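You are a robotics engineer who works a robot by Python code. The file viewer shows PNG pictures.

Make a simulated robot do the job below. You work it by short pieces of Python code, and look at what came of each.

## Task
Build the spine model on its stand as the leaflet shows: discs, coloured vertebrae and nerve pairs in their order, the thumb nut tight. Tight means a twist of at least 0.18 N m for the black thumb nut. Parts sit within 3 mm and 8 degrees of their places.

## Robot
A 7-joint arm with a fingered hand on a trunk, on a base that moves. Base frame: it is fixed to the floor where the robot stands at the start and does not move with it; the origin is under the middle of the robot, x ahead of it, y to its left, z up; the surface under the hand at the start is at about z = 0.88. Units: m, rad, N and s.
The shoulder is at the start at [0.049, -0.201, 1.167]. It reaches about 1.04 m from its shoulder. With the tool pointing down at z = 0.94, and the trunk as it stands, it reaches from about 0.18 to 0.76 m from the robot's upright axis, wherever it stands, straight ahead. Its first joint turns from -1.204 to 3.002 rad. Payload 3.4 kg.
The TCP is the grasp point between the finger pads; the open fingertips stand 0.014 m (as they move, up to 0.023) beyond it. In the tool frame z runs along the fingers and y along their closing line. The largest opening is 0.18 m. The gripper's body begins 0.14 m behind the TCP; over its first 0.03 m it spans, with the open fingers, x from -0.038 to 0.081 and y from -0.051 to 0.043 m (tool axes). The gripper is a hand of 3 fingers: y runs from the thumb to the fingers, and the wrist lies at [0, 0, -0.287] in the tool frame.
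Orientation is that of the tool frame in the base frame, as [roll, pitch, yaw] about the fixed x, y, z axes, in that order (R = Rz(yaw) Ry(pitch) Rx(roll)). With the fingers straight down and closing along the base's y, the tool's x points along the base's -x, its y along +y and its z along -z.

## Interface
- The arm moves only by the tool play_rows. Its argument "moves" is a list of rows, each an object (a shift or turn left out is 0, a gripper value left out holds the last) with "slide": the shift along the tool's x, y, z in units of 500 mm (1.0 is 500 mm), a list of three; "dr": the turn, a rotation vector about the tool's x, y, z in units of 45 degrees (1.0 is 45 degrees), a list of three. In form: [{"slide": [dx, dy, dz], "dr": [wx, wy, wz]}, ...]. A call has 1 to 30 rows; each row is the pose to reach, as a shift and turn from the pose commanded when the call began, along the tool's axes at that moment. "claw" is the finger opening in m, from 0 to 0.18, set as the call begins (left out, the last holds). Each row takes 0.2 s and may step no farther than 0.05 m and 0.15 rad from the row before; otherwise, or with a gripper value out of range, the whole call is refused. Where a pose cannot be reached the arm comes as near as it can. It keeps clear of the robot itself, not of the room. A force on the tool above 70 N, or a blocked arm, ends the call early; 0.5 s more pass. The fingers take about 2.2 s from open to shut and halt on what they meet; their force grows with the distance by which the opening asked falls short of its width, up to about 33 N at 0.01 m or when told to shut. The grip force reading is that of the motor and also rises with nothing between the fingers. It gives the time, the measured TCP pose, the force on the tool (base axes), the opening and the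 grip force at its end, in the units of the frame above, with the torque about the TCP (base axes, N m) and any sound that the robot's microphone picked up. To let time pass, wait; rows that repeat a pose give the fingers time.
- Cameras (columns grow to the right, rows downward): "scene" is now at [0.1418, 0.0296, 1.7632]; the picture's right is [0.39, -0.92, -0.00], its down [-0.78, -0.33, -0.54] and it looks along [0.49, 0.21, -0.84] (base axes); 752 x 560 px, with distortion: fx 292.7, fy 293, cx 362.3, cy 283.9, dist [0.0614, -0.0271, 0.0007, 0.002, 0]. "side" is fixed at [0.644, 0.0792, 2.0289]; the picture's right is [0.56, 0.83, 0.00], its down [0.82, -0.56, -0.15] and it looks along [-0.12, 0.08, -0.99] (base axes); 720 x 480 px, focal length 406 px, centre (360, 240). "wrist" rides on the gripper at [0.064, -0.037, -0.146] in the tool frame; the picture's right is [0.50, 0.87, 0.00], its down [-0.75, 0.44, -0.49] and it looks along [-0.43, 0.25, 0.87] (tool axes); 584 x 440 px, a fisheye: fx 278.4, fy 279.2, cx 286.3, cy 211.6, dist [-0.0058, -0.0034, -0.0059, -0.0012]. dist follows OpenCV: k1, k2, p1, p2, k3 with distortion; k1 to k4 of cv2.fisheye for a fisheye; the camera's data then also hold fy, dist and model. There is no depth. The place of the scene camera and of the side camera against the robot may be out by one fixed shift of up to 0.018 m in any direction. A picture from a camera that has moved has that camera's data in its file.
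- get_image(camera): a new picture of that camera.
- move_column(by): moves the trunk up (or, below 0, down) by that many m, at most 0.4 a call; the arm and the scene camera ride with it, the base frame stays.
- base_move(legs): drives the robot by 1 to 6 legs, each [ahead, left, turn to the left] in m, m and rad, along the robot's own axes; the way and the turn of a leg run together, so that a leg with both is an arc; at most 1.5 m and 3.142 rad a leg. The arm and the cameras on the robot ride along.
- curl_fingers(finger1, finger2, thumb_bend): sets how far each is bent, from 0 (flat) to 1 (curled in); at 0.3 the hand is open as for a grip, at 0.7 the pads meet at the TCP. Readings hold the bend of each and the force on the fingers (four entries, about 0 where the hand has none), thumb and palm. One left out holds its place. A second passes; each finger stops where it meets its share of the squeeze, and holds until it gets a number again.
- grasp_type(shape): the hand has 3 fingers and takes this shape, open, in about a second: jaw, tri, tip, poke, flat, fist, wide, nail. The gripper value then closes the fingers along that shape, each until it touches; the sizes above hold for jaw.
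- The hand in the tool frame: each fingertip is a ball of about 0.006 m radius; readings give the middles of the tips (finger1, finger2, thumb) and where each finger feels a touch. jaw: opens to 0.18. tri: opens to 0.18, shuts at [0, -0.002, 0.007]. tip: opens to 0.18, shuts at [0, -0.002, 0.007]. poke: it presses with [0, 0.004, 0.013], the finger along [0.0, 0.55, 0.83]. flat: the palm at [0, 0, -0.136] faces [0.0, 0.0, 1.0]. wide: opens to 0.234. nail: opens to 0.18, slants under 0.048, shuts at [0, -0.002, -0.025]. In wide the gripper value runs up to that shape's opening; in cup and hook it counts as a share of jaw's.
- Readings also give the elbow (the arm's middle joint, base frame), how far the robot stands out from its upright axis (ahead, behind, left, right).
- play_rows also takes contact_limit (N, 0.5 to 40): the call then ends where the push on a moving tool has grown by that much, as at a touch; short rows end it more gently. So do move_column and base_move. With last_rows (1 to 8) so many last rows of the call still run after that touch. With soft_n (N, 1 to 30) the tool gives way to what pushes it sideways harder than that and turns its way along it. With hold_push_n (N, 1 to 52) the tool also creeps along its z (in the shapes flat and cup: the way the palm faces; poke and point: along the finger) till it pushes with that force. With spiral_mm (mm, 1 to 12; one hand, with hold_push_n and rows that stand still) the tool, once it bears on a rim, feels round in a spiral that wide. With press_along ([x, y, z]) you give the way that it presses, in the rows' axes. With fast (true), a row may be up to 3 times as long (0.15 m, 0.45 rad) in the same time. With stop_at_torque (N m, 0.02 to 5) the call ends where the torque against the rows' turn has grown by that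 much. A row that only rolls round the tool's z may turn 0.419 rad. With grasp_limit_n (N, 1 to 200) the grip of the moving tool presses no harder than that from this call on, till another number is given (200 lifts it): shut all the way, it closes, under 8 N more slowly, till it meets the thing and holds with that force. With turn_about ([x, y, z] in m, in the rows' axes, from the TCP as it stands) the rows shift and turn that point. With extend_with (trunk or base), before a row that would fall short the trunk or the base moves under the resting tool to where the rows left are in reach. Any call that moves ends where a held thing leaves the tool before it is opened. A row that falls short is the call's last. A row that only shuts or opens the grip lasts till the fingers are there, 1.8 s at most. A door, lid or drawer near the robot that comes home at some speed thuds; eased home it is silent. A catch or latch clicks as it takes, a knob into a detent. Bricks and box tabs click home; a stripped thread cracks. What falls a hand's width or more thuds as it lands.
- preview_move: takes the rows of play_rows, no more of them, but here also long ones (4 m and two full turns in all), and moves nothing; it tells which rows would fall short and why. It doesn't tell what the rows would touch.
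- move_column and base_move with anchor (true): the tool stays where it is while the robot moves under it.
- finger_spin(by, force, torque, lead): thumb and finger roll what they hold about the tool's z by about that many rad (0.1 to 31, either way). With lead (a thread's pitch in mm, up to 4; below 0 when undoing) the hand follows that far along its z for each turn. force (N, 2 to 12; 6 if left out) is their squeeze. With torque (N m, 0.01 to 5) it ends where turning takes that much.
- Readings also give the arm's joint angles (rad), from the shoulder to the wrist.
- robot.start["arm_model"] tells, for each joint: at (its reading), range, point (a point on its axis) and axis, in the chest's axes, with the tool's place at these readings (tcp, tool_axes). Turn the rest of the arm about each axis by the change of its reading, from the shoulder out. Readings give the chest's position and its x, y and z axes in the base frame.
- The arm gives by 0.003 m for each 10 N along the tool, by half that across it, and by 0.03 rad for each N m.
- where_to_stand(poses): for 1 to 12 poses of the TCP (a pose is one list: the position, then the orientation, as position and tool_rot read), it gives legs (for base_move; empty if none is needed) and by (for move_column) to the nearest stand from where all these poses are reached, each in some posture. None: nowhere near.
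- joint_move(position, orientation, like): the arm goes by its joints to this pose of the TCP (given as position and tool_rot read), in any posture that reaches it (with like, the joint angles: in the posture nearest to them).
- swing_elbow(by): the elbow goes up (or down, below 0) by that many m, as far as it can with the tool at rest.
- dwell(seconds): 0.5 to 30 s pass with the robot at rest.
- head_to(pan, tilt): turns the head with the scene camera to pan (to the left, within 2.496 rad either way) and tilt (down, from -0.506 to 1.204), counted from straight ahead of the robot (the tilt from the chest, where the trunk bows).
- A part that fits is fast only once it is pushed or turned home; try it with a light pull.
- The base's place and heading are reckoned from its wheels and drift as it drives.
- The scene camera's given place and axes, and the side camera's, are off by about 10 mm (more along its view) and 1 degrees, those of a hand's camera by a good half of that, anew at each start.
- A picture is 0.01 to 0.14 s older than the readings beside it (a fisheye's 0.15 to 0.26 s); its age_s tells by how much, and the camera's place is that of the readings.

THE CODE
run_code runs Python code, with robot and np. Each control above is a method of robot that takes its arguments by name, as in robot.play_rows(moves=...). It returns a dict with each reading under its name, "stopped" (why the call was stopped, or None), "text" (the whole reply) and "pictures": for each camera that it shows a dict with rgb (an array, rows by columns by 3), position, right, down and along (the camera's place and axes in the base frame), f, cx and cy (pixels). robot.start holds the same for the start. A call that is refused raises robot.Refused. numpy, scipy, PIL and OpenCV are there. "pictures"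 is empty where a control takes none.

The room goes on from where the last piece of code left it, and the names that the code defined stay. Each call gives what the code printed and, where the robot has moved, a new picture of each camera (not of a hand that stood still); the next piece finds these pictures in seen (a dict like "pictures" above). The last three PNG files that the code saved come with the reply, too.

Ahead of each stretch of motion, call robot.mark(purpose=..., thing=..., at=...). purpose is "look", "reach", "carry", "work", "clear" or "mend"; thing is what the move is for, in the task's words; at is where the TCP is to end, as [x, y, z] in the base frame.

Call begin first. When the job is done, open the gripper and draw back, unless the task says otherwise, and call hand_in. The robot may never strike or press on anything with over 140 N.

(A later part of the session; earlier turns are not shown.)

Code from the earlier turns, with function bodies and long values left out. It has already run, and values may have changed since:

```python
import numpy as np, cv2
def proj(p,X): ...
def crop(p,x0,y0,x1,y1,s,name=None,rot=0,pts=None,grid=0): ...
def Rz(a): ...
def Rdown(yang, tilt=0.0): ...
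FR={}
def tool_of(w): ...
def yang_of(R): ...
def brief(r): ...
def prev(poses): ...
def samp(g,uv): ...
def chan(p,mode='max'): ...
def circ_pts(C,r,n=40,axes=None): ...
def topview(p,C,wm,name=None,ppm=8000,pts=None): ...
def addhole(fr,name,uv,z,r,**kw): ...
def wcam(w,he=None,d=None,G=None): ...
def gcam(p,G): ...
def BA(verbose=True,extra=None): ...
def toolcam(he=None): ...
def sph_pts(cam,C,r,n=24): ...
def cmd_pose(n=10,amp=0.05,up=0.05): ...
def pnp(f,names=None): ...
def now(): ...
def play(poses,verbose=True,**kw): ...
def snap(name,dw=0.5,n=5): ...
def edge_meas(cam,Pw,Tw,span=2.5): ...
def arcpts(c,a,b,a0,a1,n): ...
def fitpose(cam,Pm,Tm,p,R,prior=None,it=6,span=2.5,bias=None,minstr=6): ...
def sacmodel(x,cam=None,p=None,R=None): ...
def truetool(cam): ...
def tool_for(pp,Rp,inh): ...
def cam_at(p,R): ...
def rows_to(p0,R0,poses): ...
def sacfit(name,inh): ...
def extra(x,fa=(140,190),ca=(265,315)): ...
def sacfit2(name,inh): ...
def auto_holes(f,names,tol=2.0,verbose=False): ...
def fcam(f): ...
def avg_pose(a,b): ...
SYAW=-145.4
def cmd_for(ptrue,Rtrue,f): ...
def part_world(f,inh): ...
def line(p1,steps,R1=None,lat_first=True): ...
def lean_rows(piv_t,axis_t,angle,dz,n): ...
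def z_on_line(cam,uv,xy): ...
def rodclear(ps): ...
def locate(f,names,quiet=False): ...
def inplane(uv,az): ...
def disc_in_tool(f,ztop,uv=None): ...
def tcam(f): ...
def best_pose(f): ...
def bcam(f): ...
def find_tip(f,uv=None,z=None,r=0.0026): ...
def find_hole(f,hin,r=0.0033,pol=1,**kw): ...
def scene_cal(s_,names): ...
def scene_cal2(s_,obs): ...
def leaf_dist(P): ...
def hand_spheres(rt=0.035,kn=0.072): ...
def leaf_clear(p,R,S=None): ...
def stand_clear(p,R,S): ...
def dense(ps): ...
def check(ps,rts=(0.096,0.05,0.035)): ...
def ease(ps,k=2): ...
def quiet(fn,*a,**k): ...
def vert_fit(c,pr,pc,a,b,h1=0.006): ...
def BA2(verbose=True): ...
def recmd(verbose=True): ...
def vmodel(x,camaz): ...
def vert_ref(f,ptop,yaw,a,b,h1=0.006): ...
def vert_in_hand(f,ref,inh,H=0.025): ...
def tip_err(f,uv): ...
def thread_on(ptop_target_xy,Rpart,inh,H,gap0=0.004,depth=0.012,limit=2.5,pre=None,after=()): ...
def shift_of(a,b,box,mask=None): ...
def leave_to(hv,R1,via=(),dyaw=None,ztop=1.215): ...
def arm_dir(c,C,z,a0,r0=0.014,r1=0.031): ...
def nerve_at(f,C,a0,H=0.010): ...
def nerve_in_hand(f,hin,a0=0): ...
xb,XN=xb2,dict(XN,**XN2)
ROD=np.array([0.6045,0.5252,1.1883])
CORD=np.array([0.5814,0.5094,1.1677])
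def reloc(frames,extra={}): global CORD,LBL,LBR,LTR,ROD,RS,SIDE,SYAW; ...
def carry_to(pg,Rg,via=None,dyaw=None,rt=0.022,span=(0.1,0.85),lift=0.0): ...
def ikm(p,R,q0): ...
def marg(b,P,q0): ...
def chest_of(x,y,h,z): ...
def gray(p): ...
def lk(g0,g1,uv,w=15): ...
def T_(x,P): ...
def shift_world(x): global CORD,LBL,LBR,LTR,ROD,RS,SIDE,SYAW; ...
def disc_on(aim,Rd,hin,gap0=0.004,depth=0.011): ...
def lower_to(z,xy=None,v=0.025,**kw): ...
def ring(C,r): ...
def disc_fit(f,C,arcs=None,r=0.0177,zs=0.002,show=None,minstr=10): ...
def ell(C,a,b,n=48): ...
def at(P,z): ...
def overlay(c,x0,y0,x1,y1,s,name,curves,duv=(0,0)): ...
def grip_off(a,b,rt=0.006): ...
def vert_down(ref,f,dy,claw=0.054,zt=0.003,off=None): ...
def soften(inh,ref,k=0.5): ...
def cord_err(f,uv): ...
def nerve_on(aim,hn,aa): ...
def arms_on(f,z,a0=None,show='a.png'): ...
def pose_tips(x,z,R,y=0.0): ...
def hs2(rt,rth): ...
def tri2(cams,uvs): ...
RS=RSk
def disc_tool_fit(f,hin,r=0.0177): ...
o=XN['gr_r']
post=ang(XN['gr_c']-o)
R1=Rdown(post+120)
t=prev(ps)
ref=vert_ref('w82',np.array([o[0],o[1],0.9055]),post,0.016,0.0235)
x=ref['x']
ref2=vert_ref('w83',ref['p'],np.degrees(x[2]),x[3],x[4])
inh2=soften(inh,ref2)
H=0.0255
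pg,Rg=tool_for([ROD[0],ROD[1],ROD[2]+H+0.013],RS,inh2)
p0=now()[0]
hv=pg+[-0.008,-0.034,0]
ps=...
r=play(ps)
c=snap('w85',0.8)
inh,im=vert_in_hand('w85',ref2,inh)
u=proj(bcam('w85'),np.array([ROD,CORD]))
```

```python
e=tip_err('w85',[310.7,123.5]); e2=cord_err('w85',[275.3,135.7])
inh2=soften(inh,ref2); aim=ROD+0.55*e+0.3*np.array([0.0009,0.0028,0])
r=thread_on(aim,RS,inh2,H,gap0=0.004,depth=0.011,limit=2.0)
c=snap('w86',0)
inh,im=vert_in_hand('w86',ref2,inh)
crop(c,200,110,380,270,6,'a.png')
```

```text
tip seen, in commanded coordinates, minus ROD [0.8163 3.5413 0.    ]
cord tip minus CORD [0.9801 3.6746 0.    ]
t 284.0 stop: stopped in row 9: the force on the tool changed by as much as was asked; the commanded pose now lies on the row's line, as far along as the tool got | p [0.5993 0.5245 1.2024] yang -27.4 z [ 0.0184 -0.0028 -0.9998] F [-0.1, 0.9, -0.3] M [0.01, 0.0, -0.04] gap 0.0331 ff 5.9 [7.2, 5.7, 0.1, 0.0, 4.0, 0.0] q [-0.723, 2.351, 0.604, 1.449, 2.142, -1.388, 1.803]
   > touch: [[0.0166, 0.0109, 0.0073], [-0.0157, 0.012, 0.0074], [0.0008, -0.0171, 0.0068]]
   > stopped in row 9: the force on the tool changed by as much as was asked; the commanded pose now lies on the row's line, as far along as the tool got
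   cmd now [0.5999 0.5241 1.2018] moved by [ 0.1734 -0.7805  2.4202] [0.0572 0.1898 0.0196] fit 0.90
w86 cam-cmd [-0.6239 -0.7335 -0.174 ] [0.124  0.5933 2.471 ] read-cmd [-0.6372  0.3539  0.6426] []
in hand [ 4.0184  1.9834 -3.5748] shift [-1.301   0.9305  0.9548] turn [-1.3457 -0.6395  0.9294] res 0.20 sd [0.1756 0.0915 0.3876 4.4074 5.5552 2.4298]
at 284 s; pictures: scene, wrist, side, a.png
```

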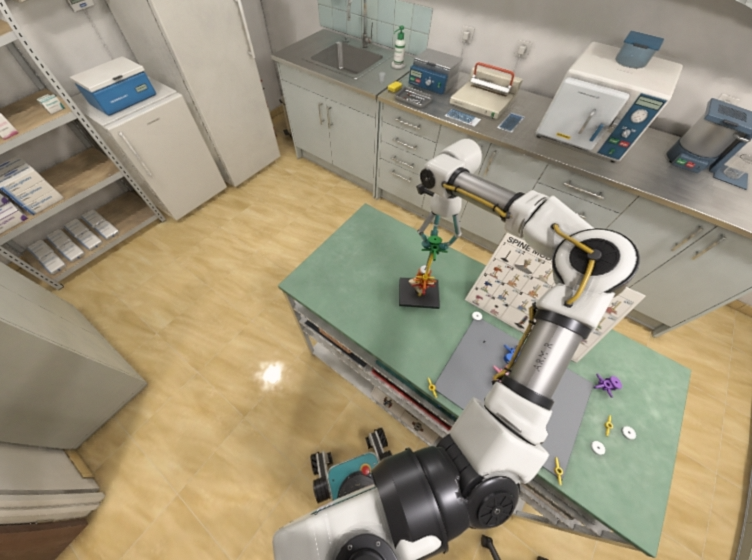

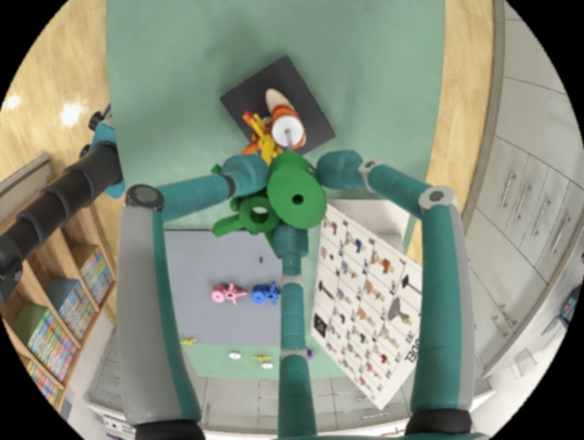

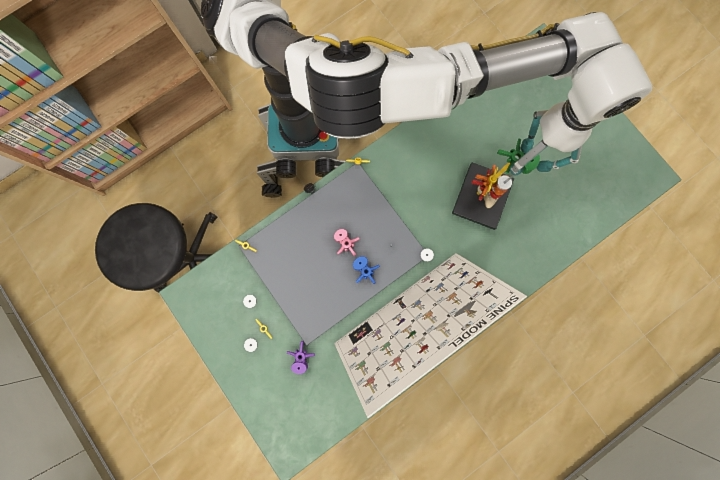

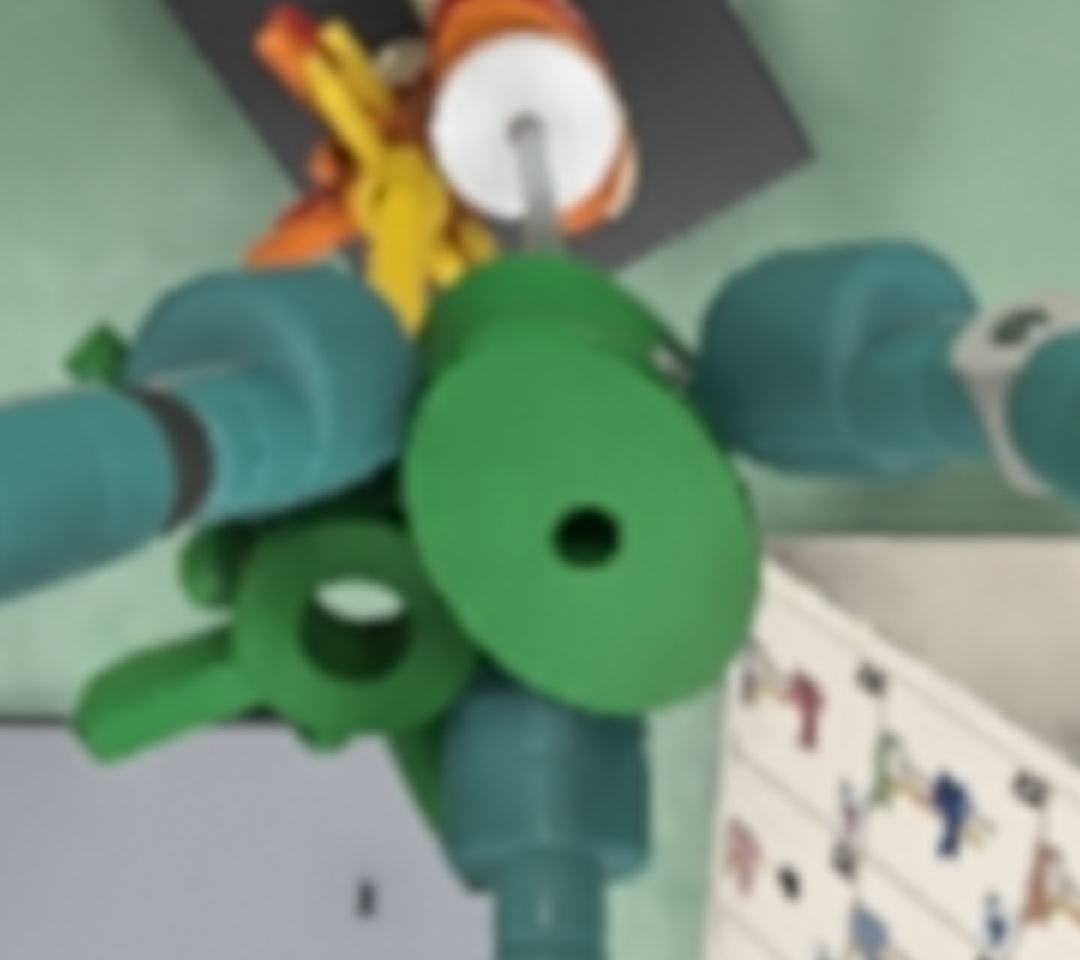

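```python
r=play(line(now()[0]+[0,0.0007,0],[0.002,0.003]+[0.004]*9),contact_limit=3.5)
if not r['stopped']:
    c=snap('w87',0); inh,im=vert_in_hand('w87',ref2,inh); crop(c,200,110,380,270,6,'a.png')
    sh=ref2['inh'][1].T@(inh[0]-ref2['inh'][0])
    if abs(sh[2])<0.003:
        r=lower_to(1.067)
        r=play(line(now()[0],[0.0013]*10),contact_limit=3)
        c=snap('w88',0.5); crop(c,200,110,380,270,6,'b.png'); inh,im=vert_in_hand('w88',ref2,inh)
```

```text
t 286.7 stop: None | p [0.5996 0.5249 1.1607] yang -27.4 z [ 0.0184 -0.0028 -0.9998] F [0.2, -0.4, -0.5] M [0.01, 0.01, -0.01] gap 0.0332 ff 6.6 [7.4, 5.9, 0.0, 0.0, 3.6, 0.1] q [-0.766, 2.337, 0.583, 1.492, 2.112, -1.309, 1.826]
   > touch: [[0.0172, 0.0105, 0.0066], [-0.016, 0.0115, 0.0065], [0.0017, -0.0174, 0.0071]]
w87 cam-cmd [ 0.6673 -1.5101  0.229 ] [-1.184  -0.2396  4.7319] read-cmd [-0.3372  0.0539 -0.0574] []
in hand [ 4.2519  2.1088 -4.3229] shift [-1.5635  0.923   1.7037] turn [-2.271   0.2179  1.4507] res 0.25 sd [0.1952 0.0976 0.4498 6.8024 8.0952 3.1851]
t 288.3 stop: None | p [0.5998 0.5246 1.0679] yang -27.4 z [ 0.0184 -0.0028 -0.9998] F [-1.2, 2.1, 0.2] M [0.06, 0.03, -0.02] gap 0.0332 ff 5.8 [7.5, 5.2, 0.0, 0.0, 4.5, 0.1] q [-0.897, 2.321, 0.545, 1.538, 2.047, -1.136, 1.861]
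   > touch: [[0.0172, 0.011, 0.0071], [-0.0164, 0.0114, 0.0068], [0.0014, -0.0165, 0.007]]
t 290.5 stop: stopped in row 8: the force on the tool changed by as much as was asked; the commanded pose now lies on the row's line, as far along as the tool got | p [0.5997 0.5257 1.0601] yang -27.4 z [ 0.0184 -0.0028 -0.9998] F [0.1, -0.6, 1.7] M [0.0, 0.02, 0.04] gap 0.0332 ff 5.5 [7.3, 5.9, 0.0, 0.0, 3.8, 0.0] q [-0.908, 2.323, 0.543, 1.539, 2.044, -1.122, 1.866]
   > touch: [[0.0169, 0.0102, 0.0085], [-0.0161, 0.0124, 0.0063], [0.001, -0.0171, 0.007]]
   > stopped in row 8: the force on the tool changed by as much as was asked; the commanded pose now lies on the row's line, as far along as the tool got
   cmd now [0.6001 0.5254 1.0608] moved by [0.1188 0.5172 6.7589] [ 0.1286 -0.0555 -0.1387] fit 0.82
w88 cam-cmd [ 1.1942 -1.0441  0.6294] [-1.3203 -0.3994  2.3895] read-cmd [-0.256   0.4366 -0.6589] ['mean force: [0.23, -0.55, 1.68]']
in hand [ 4.4938  2.2799 -4.6374] shift [-1.8572  0.9526  2.0193] turn [-1.947  -2.1075  1.5727] res 0.38 sd [0.1075 0.0737 0.2608 5.2623 5.4537 3.1001]
at 291 s; pictures: scene, wrist, side, a.png, b.png
```

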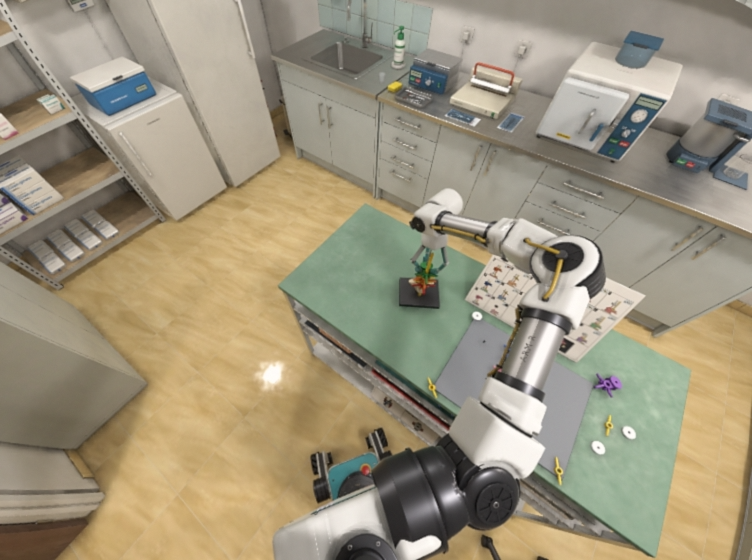

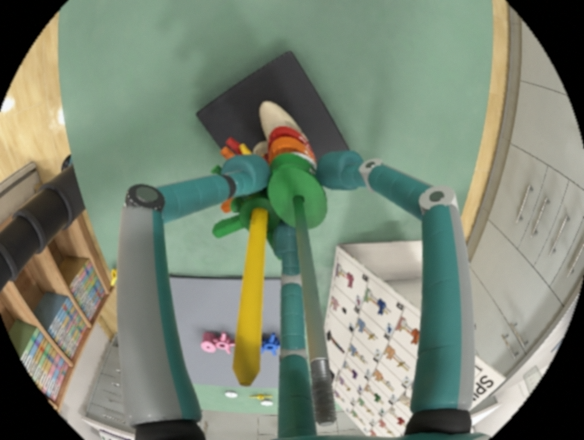

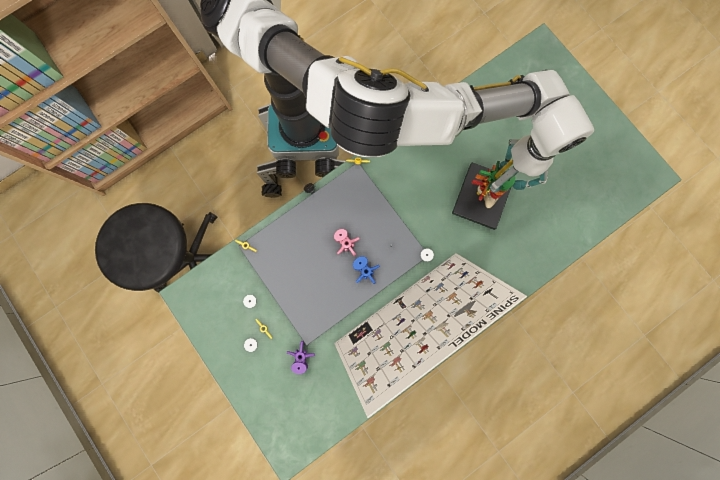

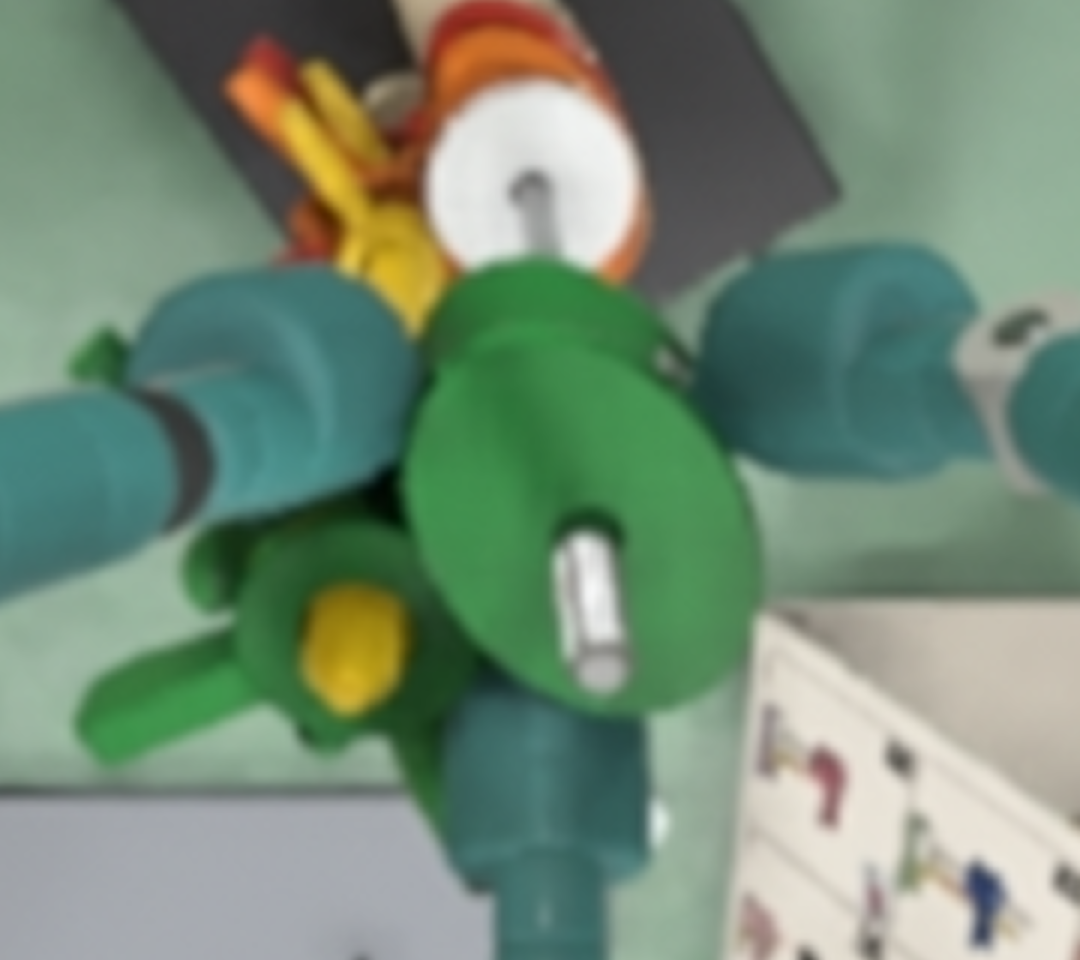

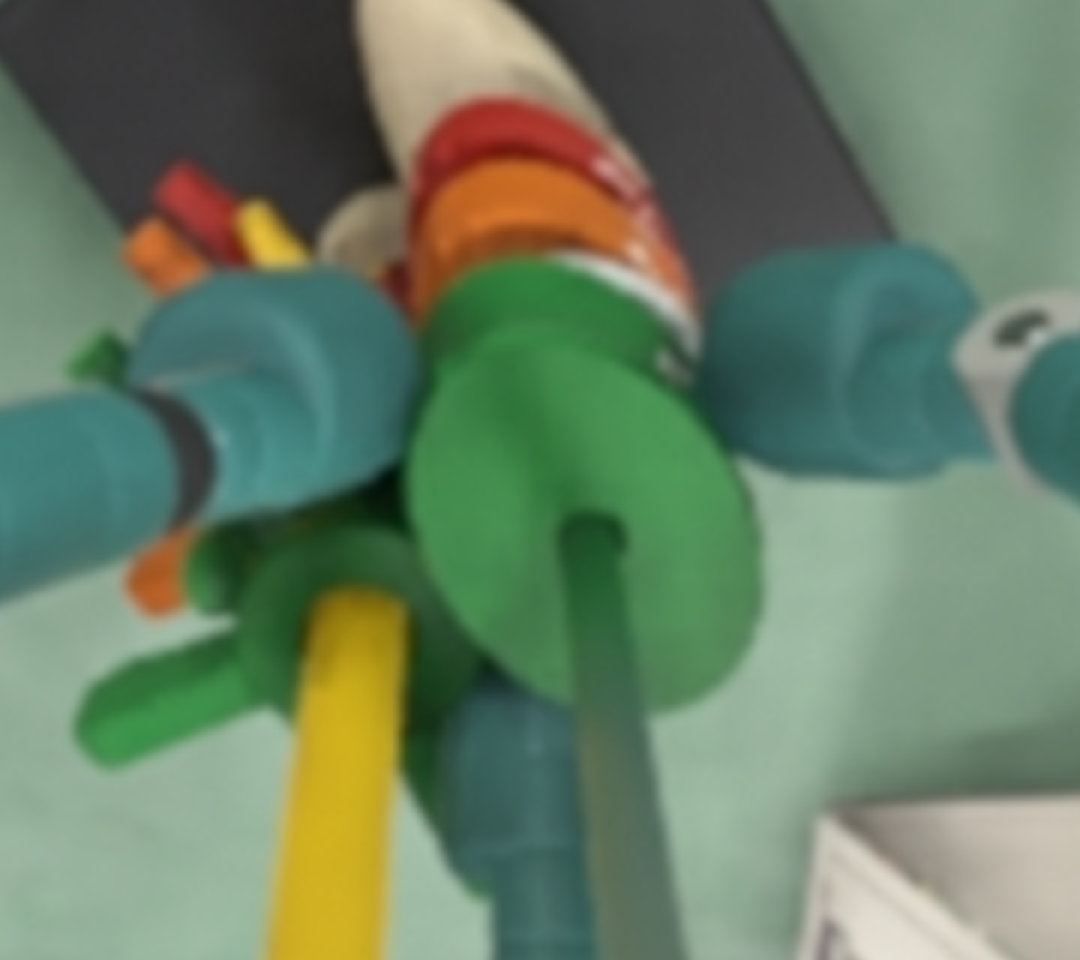

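```python
for f,z,sh in (('w55',1.0,None),('w56',1.0,None),('w57',1.0,'a.png'),('w85',1.035,None),('w86',1.035,None),('w87',1.035,'b.png')):
    print(f,end=' '); x=disc_fit(f,at(ROD+[0.0008,0.002,0],z),zs=0.05,show=sh); print('    z %.4f'%(z+x[2]),'cam z',bcam(f)['position'][2])
```

```text
w55 disc post,lat,z [ 1.5577 -1.1178  6.9173] tilt roll,pitch [1.0769 0.4068] sd [0.0641 0.1217 1.2371] [3.9383 3.7106] n 55.0 res 0.08
    z 1.0069 cam z 1.3710580515378576
w56 disc post,lat,z [ 0.0273 -0.2805  6.1657] tilt roll,pitch [  4.8241 -10.961 ] sd [0.1407 0.2506 1.3283] [2.2186 2.1767] n 57.0 res 0.07
    z 1.0062 cam z 1.3495043991488997
w57 disc post,lat,z [0.9192 0.0039 4.157 ] tilt roll,pitch [ 4.9043 -8.1087] sd [0.1295 0.2133 0.9775] [2.4068 2.399 ] n 56.0 res 0.08
    z 1.0042 cam z 1.3092063019762439
w85 disc post,lat,z [-0.4842 -0.3476  4.2407] tilt roll,pitch [4.41   1.0919] sd [0.0933 0.0896 0.9541] [5.0895 5.1926] n 56.0 res 0.05
    z 1.0392 cam z 1.3718228147657896
w86 disc post,lat,z [-0.0792 -2.3482  6.5868] tilt roll,pitch [  4.9119 -12.2732] sd [0.1281 0.2159 1.0477] [1.6092 2.0167] n 57.0 res 0.06
    z 1.0416 cam z 1.3504723580331328
w87 disc post,lat,z [-0.0957 -1.2824  4.4041] tilt roll,pitch [ 5.7538 -8.5778] sd [0.1256 0.1841 0.8681] [1.9459 2.399 ] n 49.0 res 0.08
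    z 1.0394 cam z 1.3096190344904692
at 291 s; pictures: a.png, b.png
```

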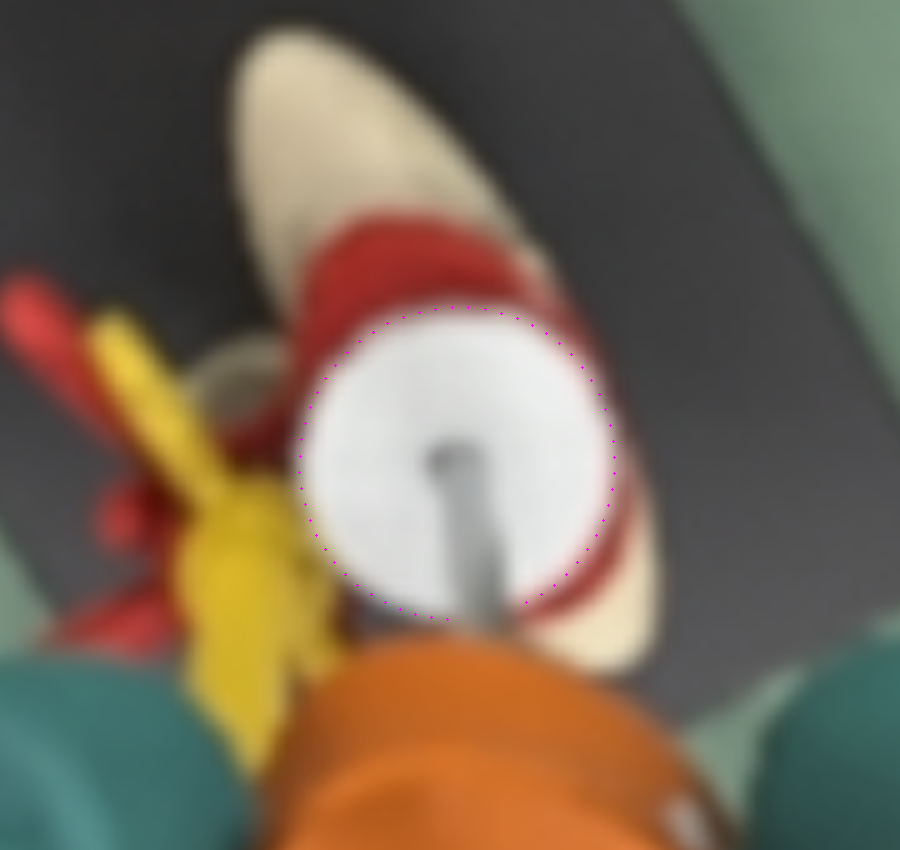

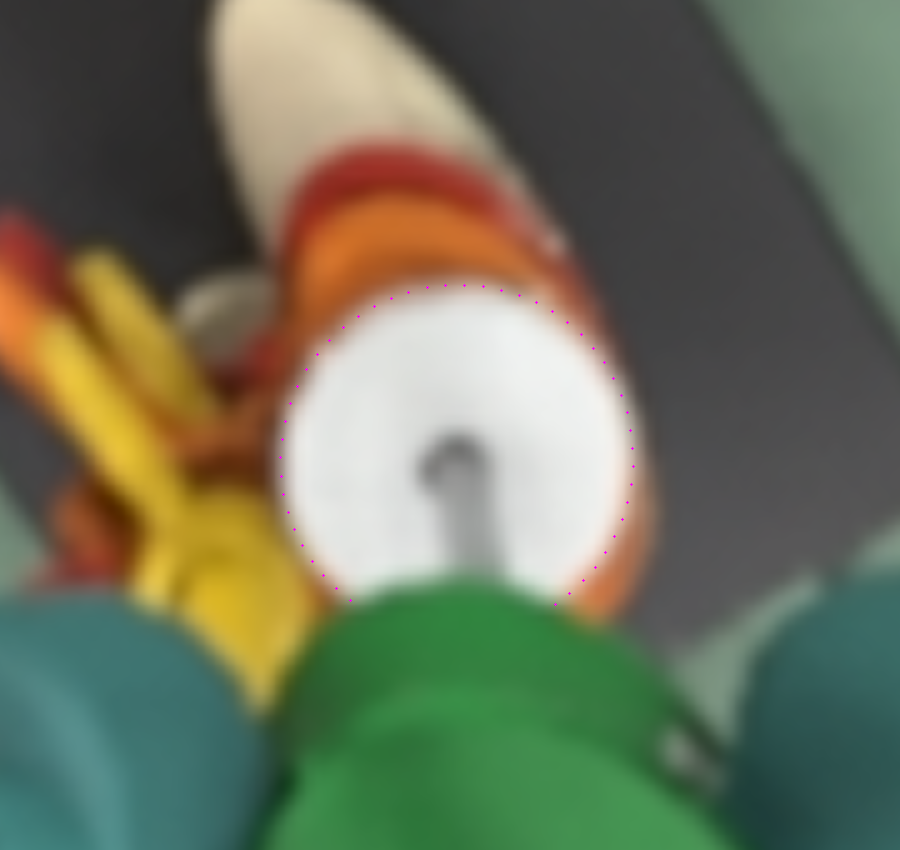

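```python
robot.mark(purpose='clear',thing='green vertebra',at=list(map(float,now()[0])))
r=play([now()]*2,claw=0.052)
c=snap('w89',0); crop(c,200,110,380,270,6,'b.png')
C=XN['nD'].copy(); hv=np.array([C[0],C[1],0.94]); R1=Rdown(-61)
for via in ([[0.48,0.10,1.05]],[[0.5,0.08,1.03]],[[0.48,0.08,1.0]]):
    ps=leave_to(hv,R1,via=via); t=prev(ps); print(len(ps),t.split('\n')[0])
    if 'every row' in t: break
check(ps,(0.032,))
```

```text
t 292.3 stop: None | p [0.599  0.526  1.0595] yang -27.4 z [ 0.0184 -0.0028 -0.9998] F [0.4, -0.3, 0.1] M [0.0, -0.04, -0.02] gap 0.052 ff 0.0 [0.1, 0.1, 0.1, 0.0, 0.0, 0.0] q [-0.908, 2.323, 0.543, 1.539, 2.044, -1.122, 1.866]
   > mean force: [0.06, -0.13, 0.45]
w89 cam-cmd [ 0.3333 -1.6765  0.0367] [-0.1967  1.0125  2.9996] read-cmd [-1.056   0.6366 -1.2589] ['mean force: [0.06, -0.13, 0.45]']
24 every row is in reach
 r 0.032 stand 0.009 leaf 0.1968
at 292 s; pictures: scene, wrist, side, b.png
```

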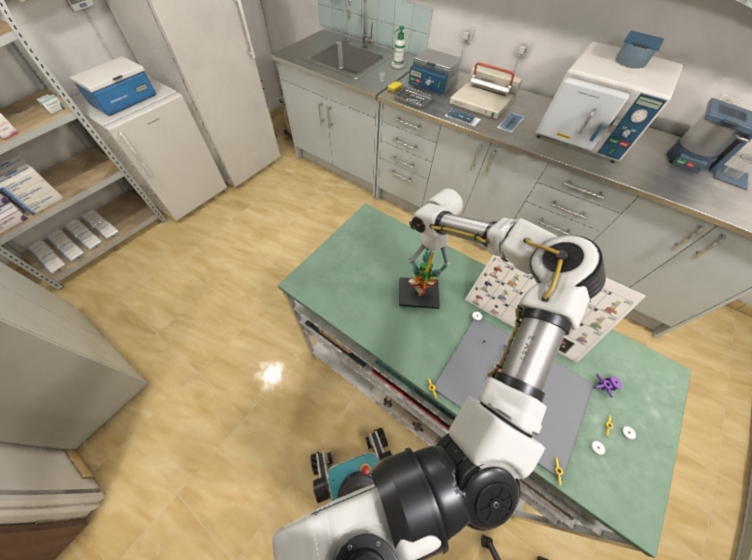

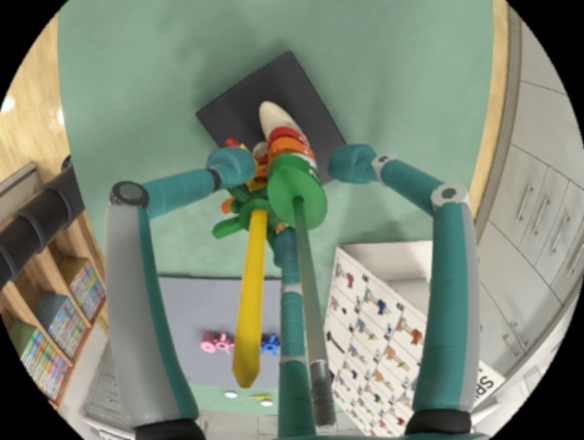

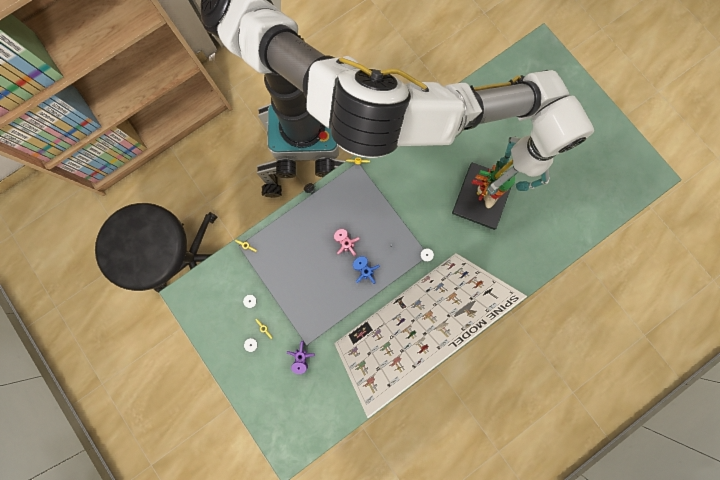

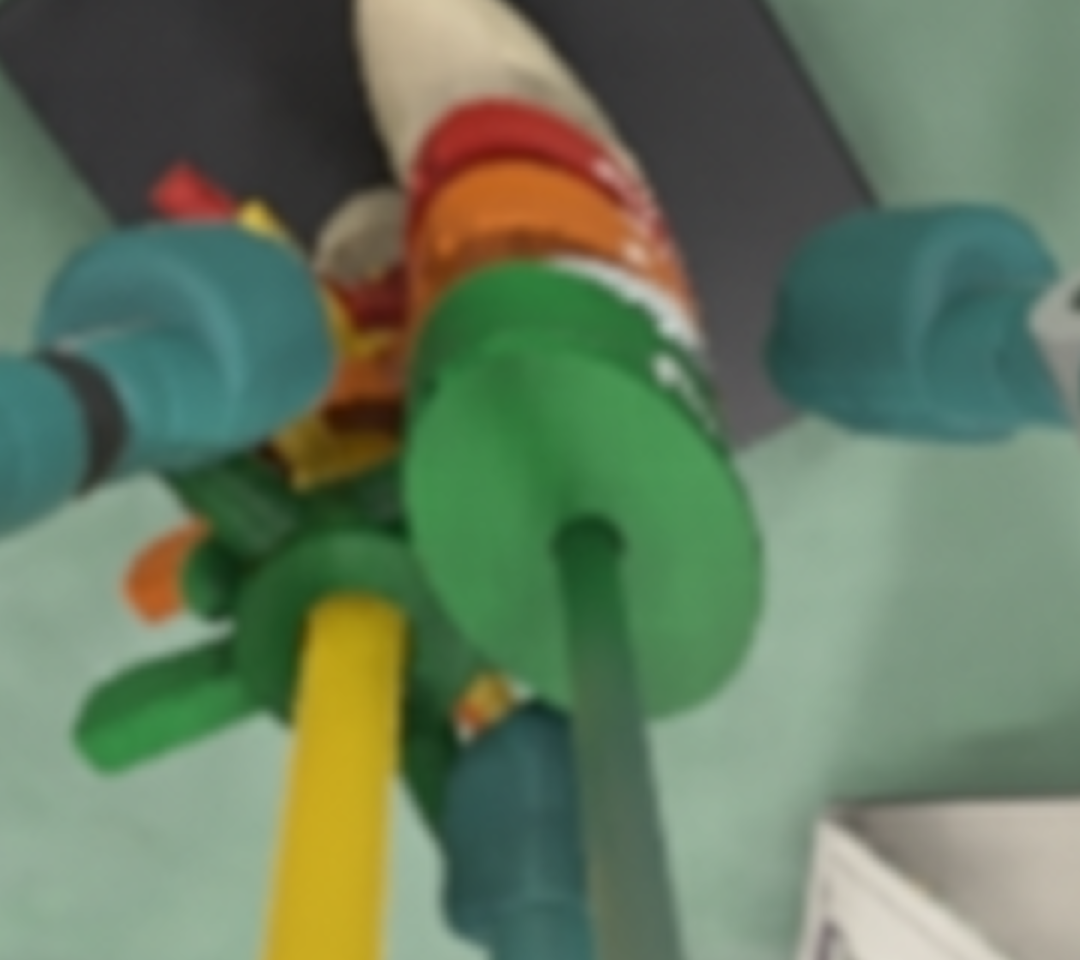

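```python
robot.mark(purpose='reach',thing='nerve pair',at=[float(C[0]),float(C[1]),0.902])
r=play(ps)
c=snap('w90',0.7)
Ch,a,rel,da=nerve_at('w90',C,29)
overlay(c,220,110,360,230,7,'a.png',[(ring(Ch,0.0058),'magenta'),(ring(Ch,0.0095),'magenta'),(ring(Ch-[0,0,0.01],0.0095),'blue')])
```

```text
t 298.8 stop: None | p [ 0.3383 -0.1193  0.9401] yang -60.9 z [ 0.0027  0.0033 -1.    ] F [-0.2, 0.8, -0.3] M [-0.06, 0.02, -0.02] gap 0.0524 ff 0.1 [0.0, 0.0, 0.1, 0.0, 0.1, 0.0] q [0.572, 2.482, -2.054, 2.374, 1.346, -0.241, 1.906]
w90 cam-cmd [ 0.5689 -2.5081  0.9553] [-0.023  -3.8599  1.4021] read-cmd [ 0.1169 -0.3425 -0.3   ] ['mean force: [-0.28, -0.24, -0.03]']
nerve [ 0.3404 -0.1197  0.8975] r 5.28 e 0.17 arms 28.9 off 0.21 n 16 rel [  1.6494   2.0094 -43.4553] arms-tool x -0.1
at 300 s; pictures: scene, wrist, side, a.png
```

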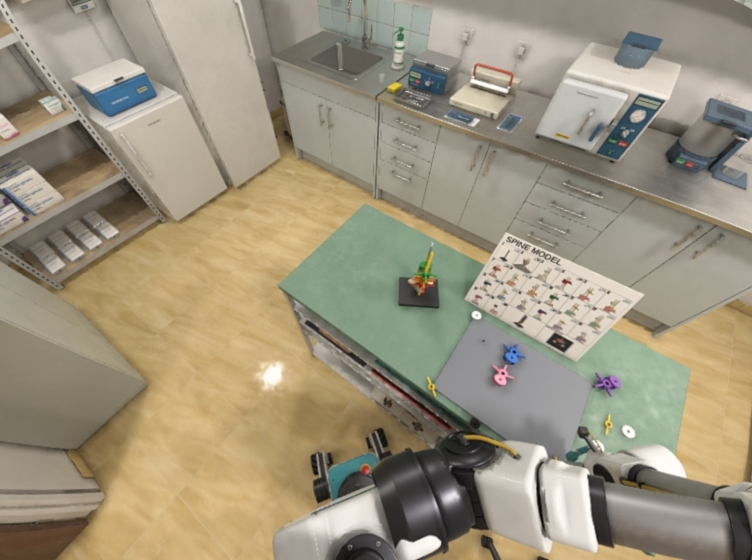

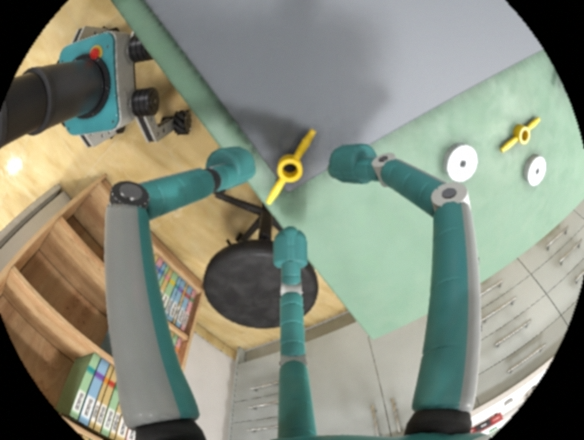

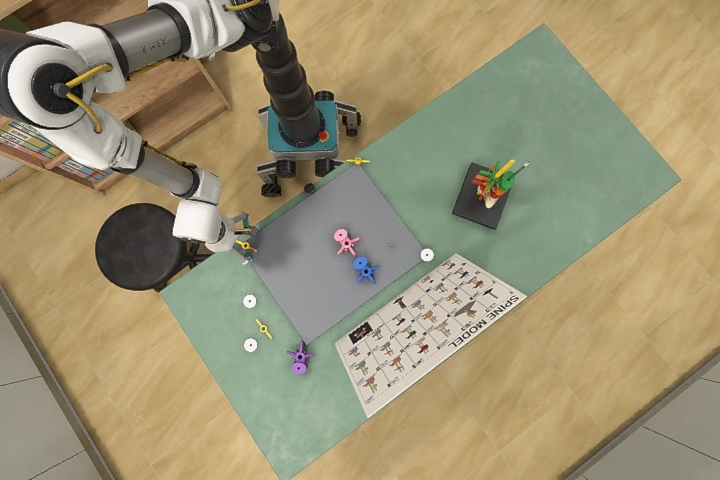

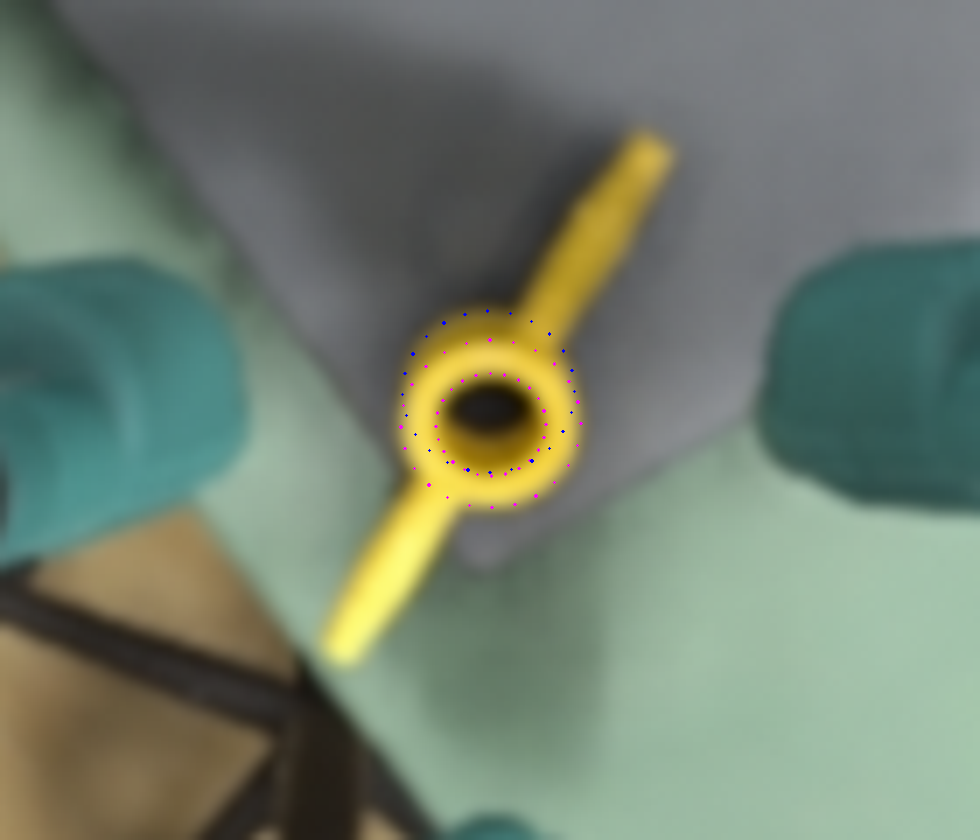

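```python
def nerve_down(rel,da,zs):
    g=now()[0]+np.r_[rel[:2]*0.8,0]; R1=Rdown(yang_of(now()[1])+da); D=now()[0][2]-(zs+0.0185)
    play(line(g,list(D*np.array([0.3,0.35,0.23,0.12])),R1),claw=0.036,verbose=False)
    return play(line(g,[0.0012]*5),contact_limit=2.5)
r=nerve_down(rel,da,0.8875)
c=snap('w91',0)
Ch,a,rel,da=nerve_at('w91',Ch,a)
crop(c,220,130,360,250,7,'a.png',pts=proj(c,ring(Ch,0.0058)))
```

```text
t 302.4 stop: stopped in row 5: the force on the tool changed by as much as was asked; the commanded pose now lies on the row's line, as far along as the tool got | p [ 0.3404 -0.1174  0.9035] yang -60.9 z [ 0.0027  0.0033 -1.    ] F [0.8, -0.2, 0.7] M [0.01, 0.0, -0.04] gap 0.037 ff 0.1 [0.1, 0.2, 0.0, 0.0, 0.1, 0.0] q [0.754, 2.436, -2.169, 2.327, 1.141, -0.325, 2.047]
   > stopped in row 5: the force on the tool changed by as much as was asked; the commanded pose now lies on the row's line, as far along as the tool got
   cmd now [ 0.3396 -0.1177  0.9033] moved by [ 0.1271 -0.1312  3.2609] [-0.0526  0.2431  0.0814] fit 1.00
w91 cam-cmd [ 0.346   0.2303 -0.9924] [ 0.2476 -3.3793  4.3499] read-cmd [0.7704 0.2812 0.2391] []
nerve [ 0.3399 -0.1182  0.8975] r 5.35 e 0.08 arms 29.1 off 0.18 n 16 rel [-0.1226 -0.7331 -4.7685] arms-tool x 0.0
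at 302 s; pictures: scene, wrist, side, a.png
```

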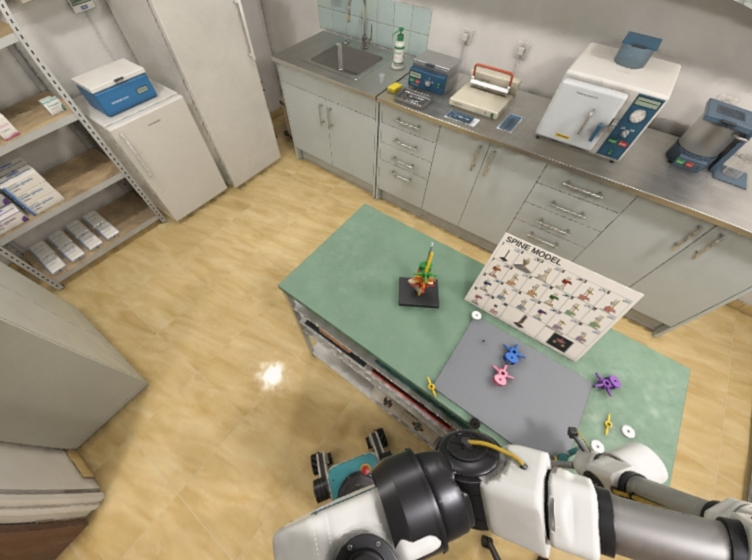

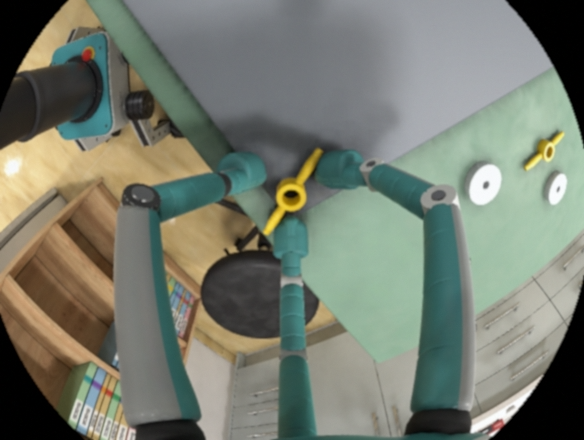

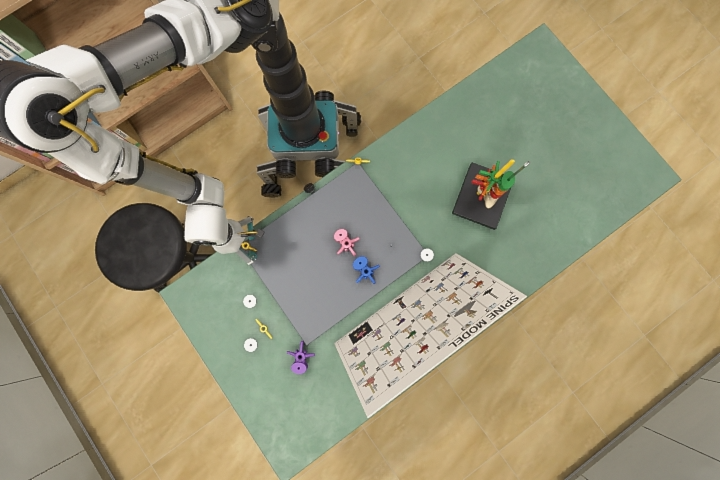

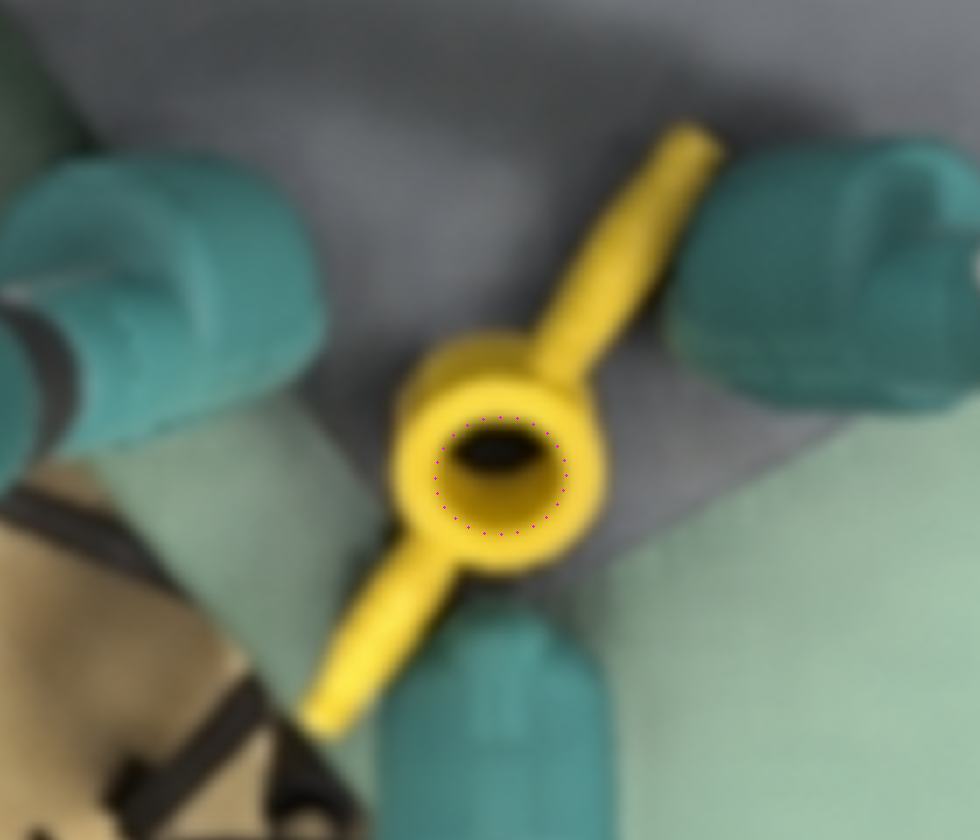

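```python
p0,R0=now(); pz=p0+[0,0,-0.0005]
r=play([(pz,R0)]*4,claw=0,grasp_limit_n=4.5)
if min(np.array(r['finger forces'])[[0,1,4]])<2: r=play([now()]*3)
c=snap('w92',0); hn,aa=nerve_in_hand('w92',np.array([0,-0.001,0.0057])); crop(c,220,130,360,250,7,'b.png')
Rn=Rdown(SYAW+180+aa); pg=CORD+[0.0002,0.0015,0.058]-Rn@hn; p0=now()[0]
ps=carry_to(pg,Rn,via=[p0+[0.002,0.003,0.02],[0.41,-0.02,0.975],[0.49,0.14,1.07],[0.555,0.41,pg[2]+0.002]],rt=0.015)
assert min(np.array(r['finger forces'])[[0,1,4]])>2 and abs(aa)<6
robot.mark(purpose='carry',thing='nerve pair',at=[float(CORD[0]),float(CORD[1]),1.078])
r=play(ps)
c=snap('w93',0.8)
hn,aa=nerve_in_hand('w93',hn)
u=proj(bcam('w93'),np.array([ROD,CORD])); print(u)
crop(c,240,120,350,240,9,'a.png',pts=u)
```

```text
t 303.8 stop: None | p [ 0.3402 -0.1177  0.9039] yang -60.9 z [ 0.0027  0.0033 -1.    ] F [-0.6, -1.1, 1.6] M [-0.04, 0.0, 0.01] gap 0.0155 ff 4.3 [1.7, 2.5, 0.1, 0.1, 3.0, 0.1] q [0.752, 2.436, -2.169, 2.327, 1.143, -0.325, 2.046]
   > mean force: [-0.44, 0.16, 1.16]
   > touch: [[0.0085, 0.0029, 0.0079], [-0.0112, 0.0039, 0.0091], [-0.0003, -0.009, 0.007]]
t 304.6 stop: None | p [ 0.3403 -0.1176  0.9038] yang -60.9 z [ 0.0027  0.0033 -1.    ] F [-0.6, -0.3, 0.6] M [0.02, 0.02, 0.0] gap 0.014 ff 4.7 [4.1, 4.7, 0.0, 0.1, 5.6, 0.1] q [0.752, 2.436, -2.169, 2.327, 1.143, -0.325, 2.046]
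   > mean force: [-0.34, -0.01, 1.02]
   > touch: [[0.0086, 0.0035, 0.0066], [-0.01, 0.0052, 0.0076], [0.0001, -0.009, 0.0068]]
w92 cam-cmd [ 0.1947  0.0899 -0.2617] [-0.1042 -3.1576  4.0532] read-cmd [0.6704 0.0812 1.0391] ['mean force: [-0.34, -0.01, 1.02]']
nerve in tool [-0.2032 -0.0635  5.7   ] r 5.33 e 0.27 arms -1.1 mid off [-0.     -0.3621]
20 every row is in reach
 r 0.015 stand 0.033 leaf 0.2511
t 309.7 stop: None | p [0.5799 0.5108 1.2316] yang 33.1 z [-0.0016 -0.0023 -1.    ] F [0.6, -0.3, 0.2] M [0.01, 0.0, -0.01] gap 0.0138 ff 4.5 [4.0, 4.5, 0.1, 0.0, 4.9, 0.1] q [-0.613, 2.368, 0.534, 1.497, 2.217, -1.405, 0.745]
   > touch: [[0.0083, 0.0042, 0.0068], [-0.009, 0.0051, 0.0075], [-0.0004, -0.0088, 0.0069]]
w93 cam-cmd [ 0.2207 -0.0479  0.8878] [-1.6986 -0.3592 -3.4501] read-cmd [0.1431 0.2565 0.6071] ['mean force: [-0.04, 0.05, -0.29]']
nerve in tool [-0.037  -0.2074  5.7   ] r 5.62 e 0.17 arms -1.8 mid off [ 0.   -0.36]
[[318.9807 190.3988]
 [286.8475 164.5303]]
at 311 s; pictures: scene, wrist, side, b.png, a.png
```

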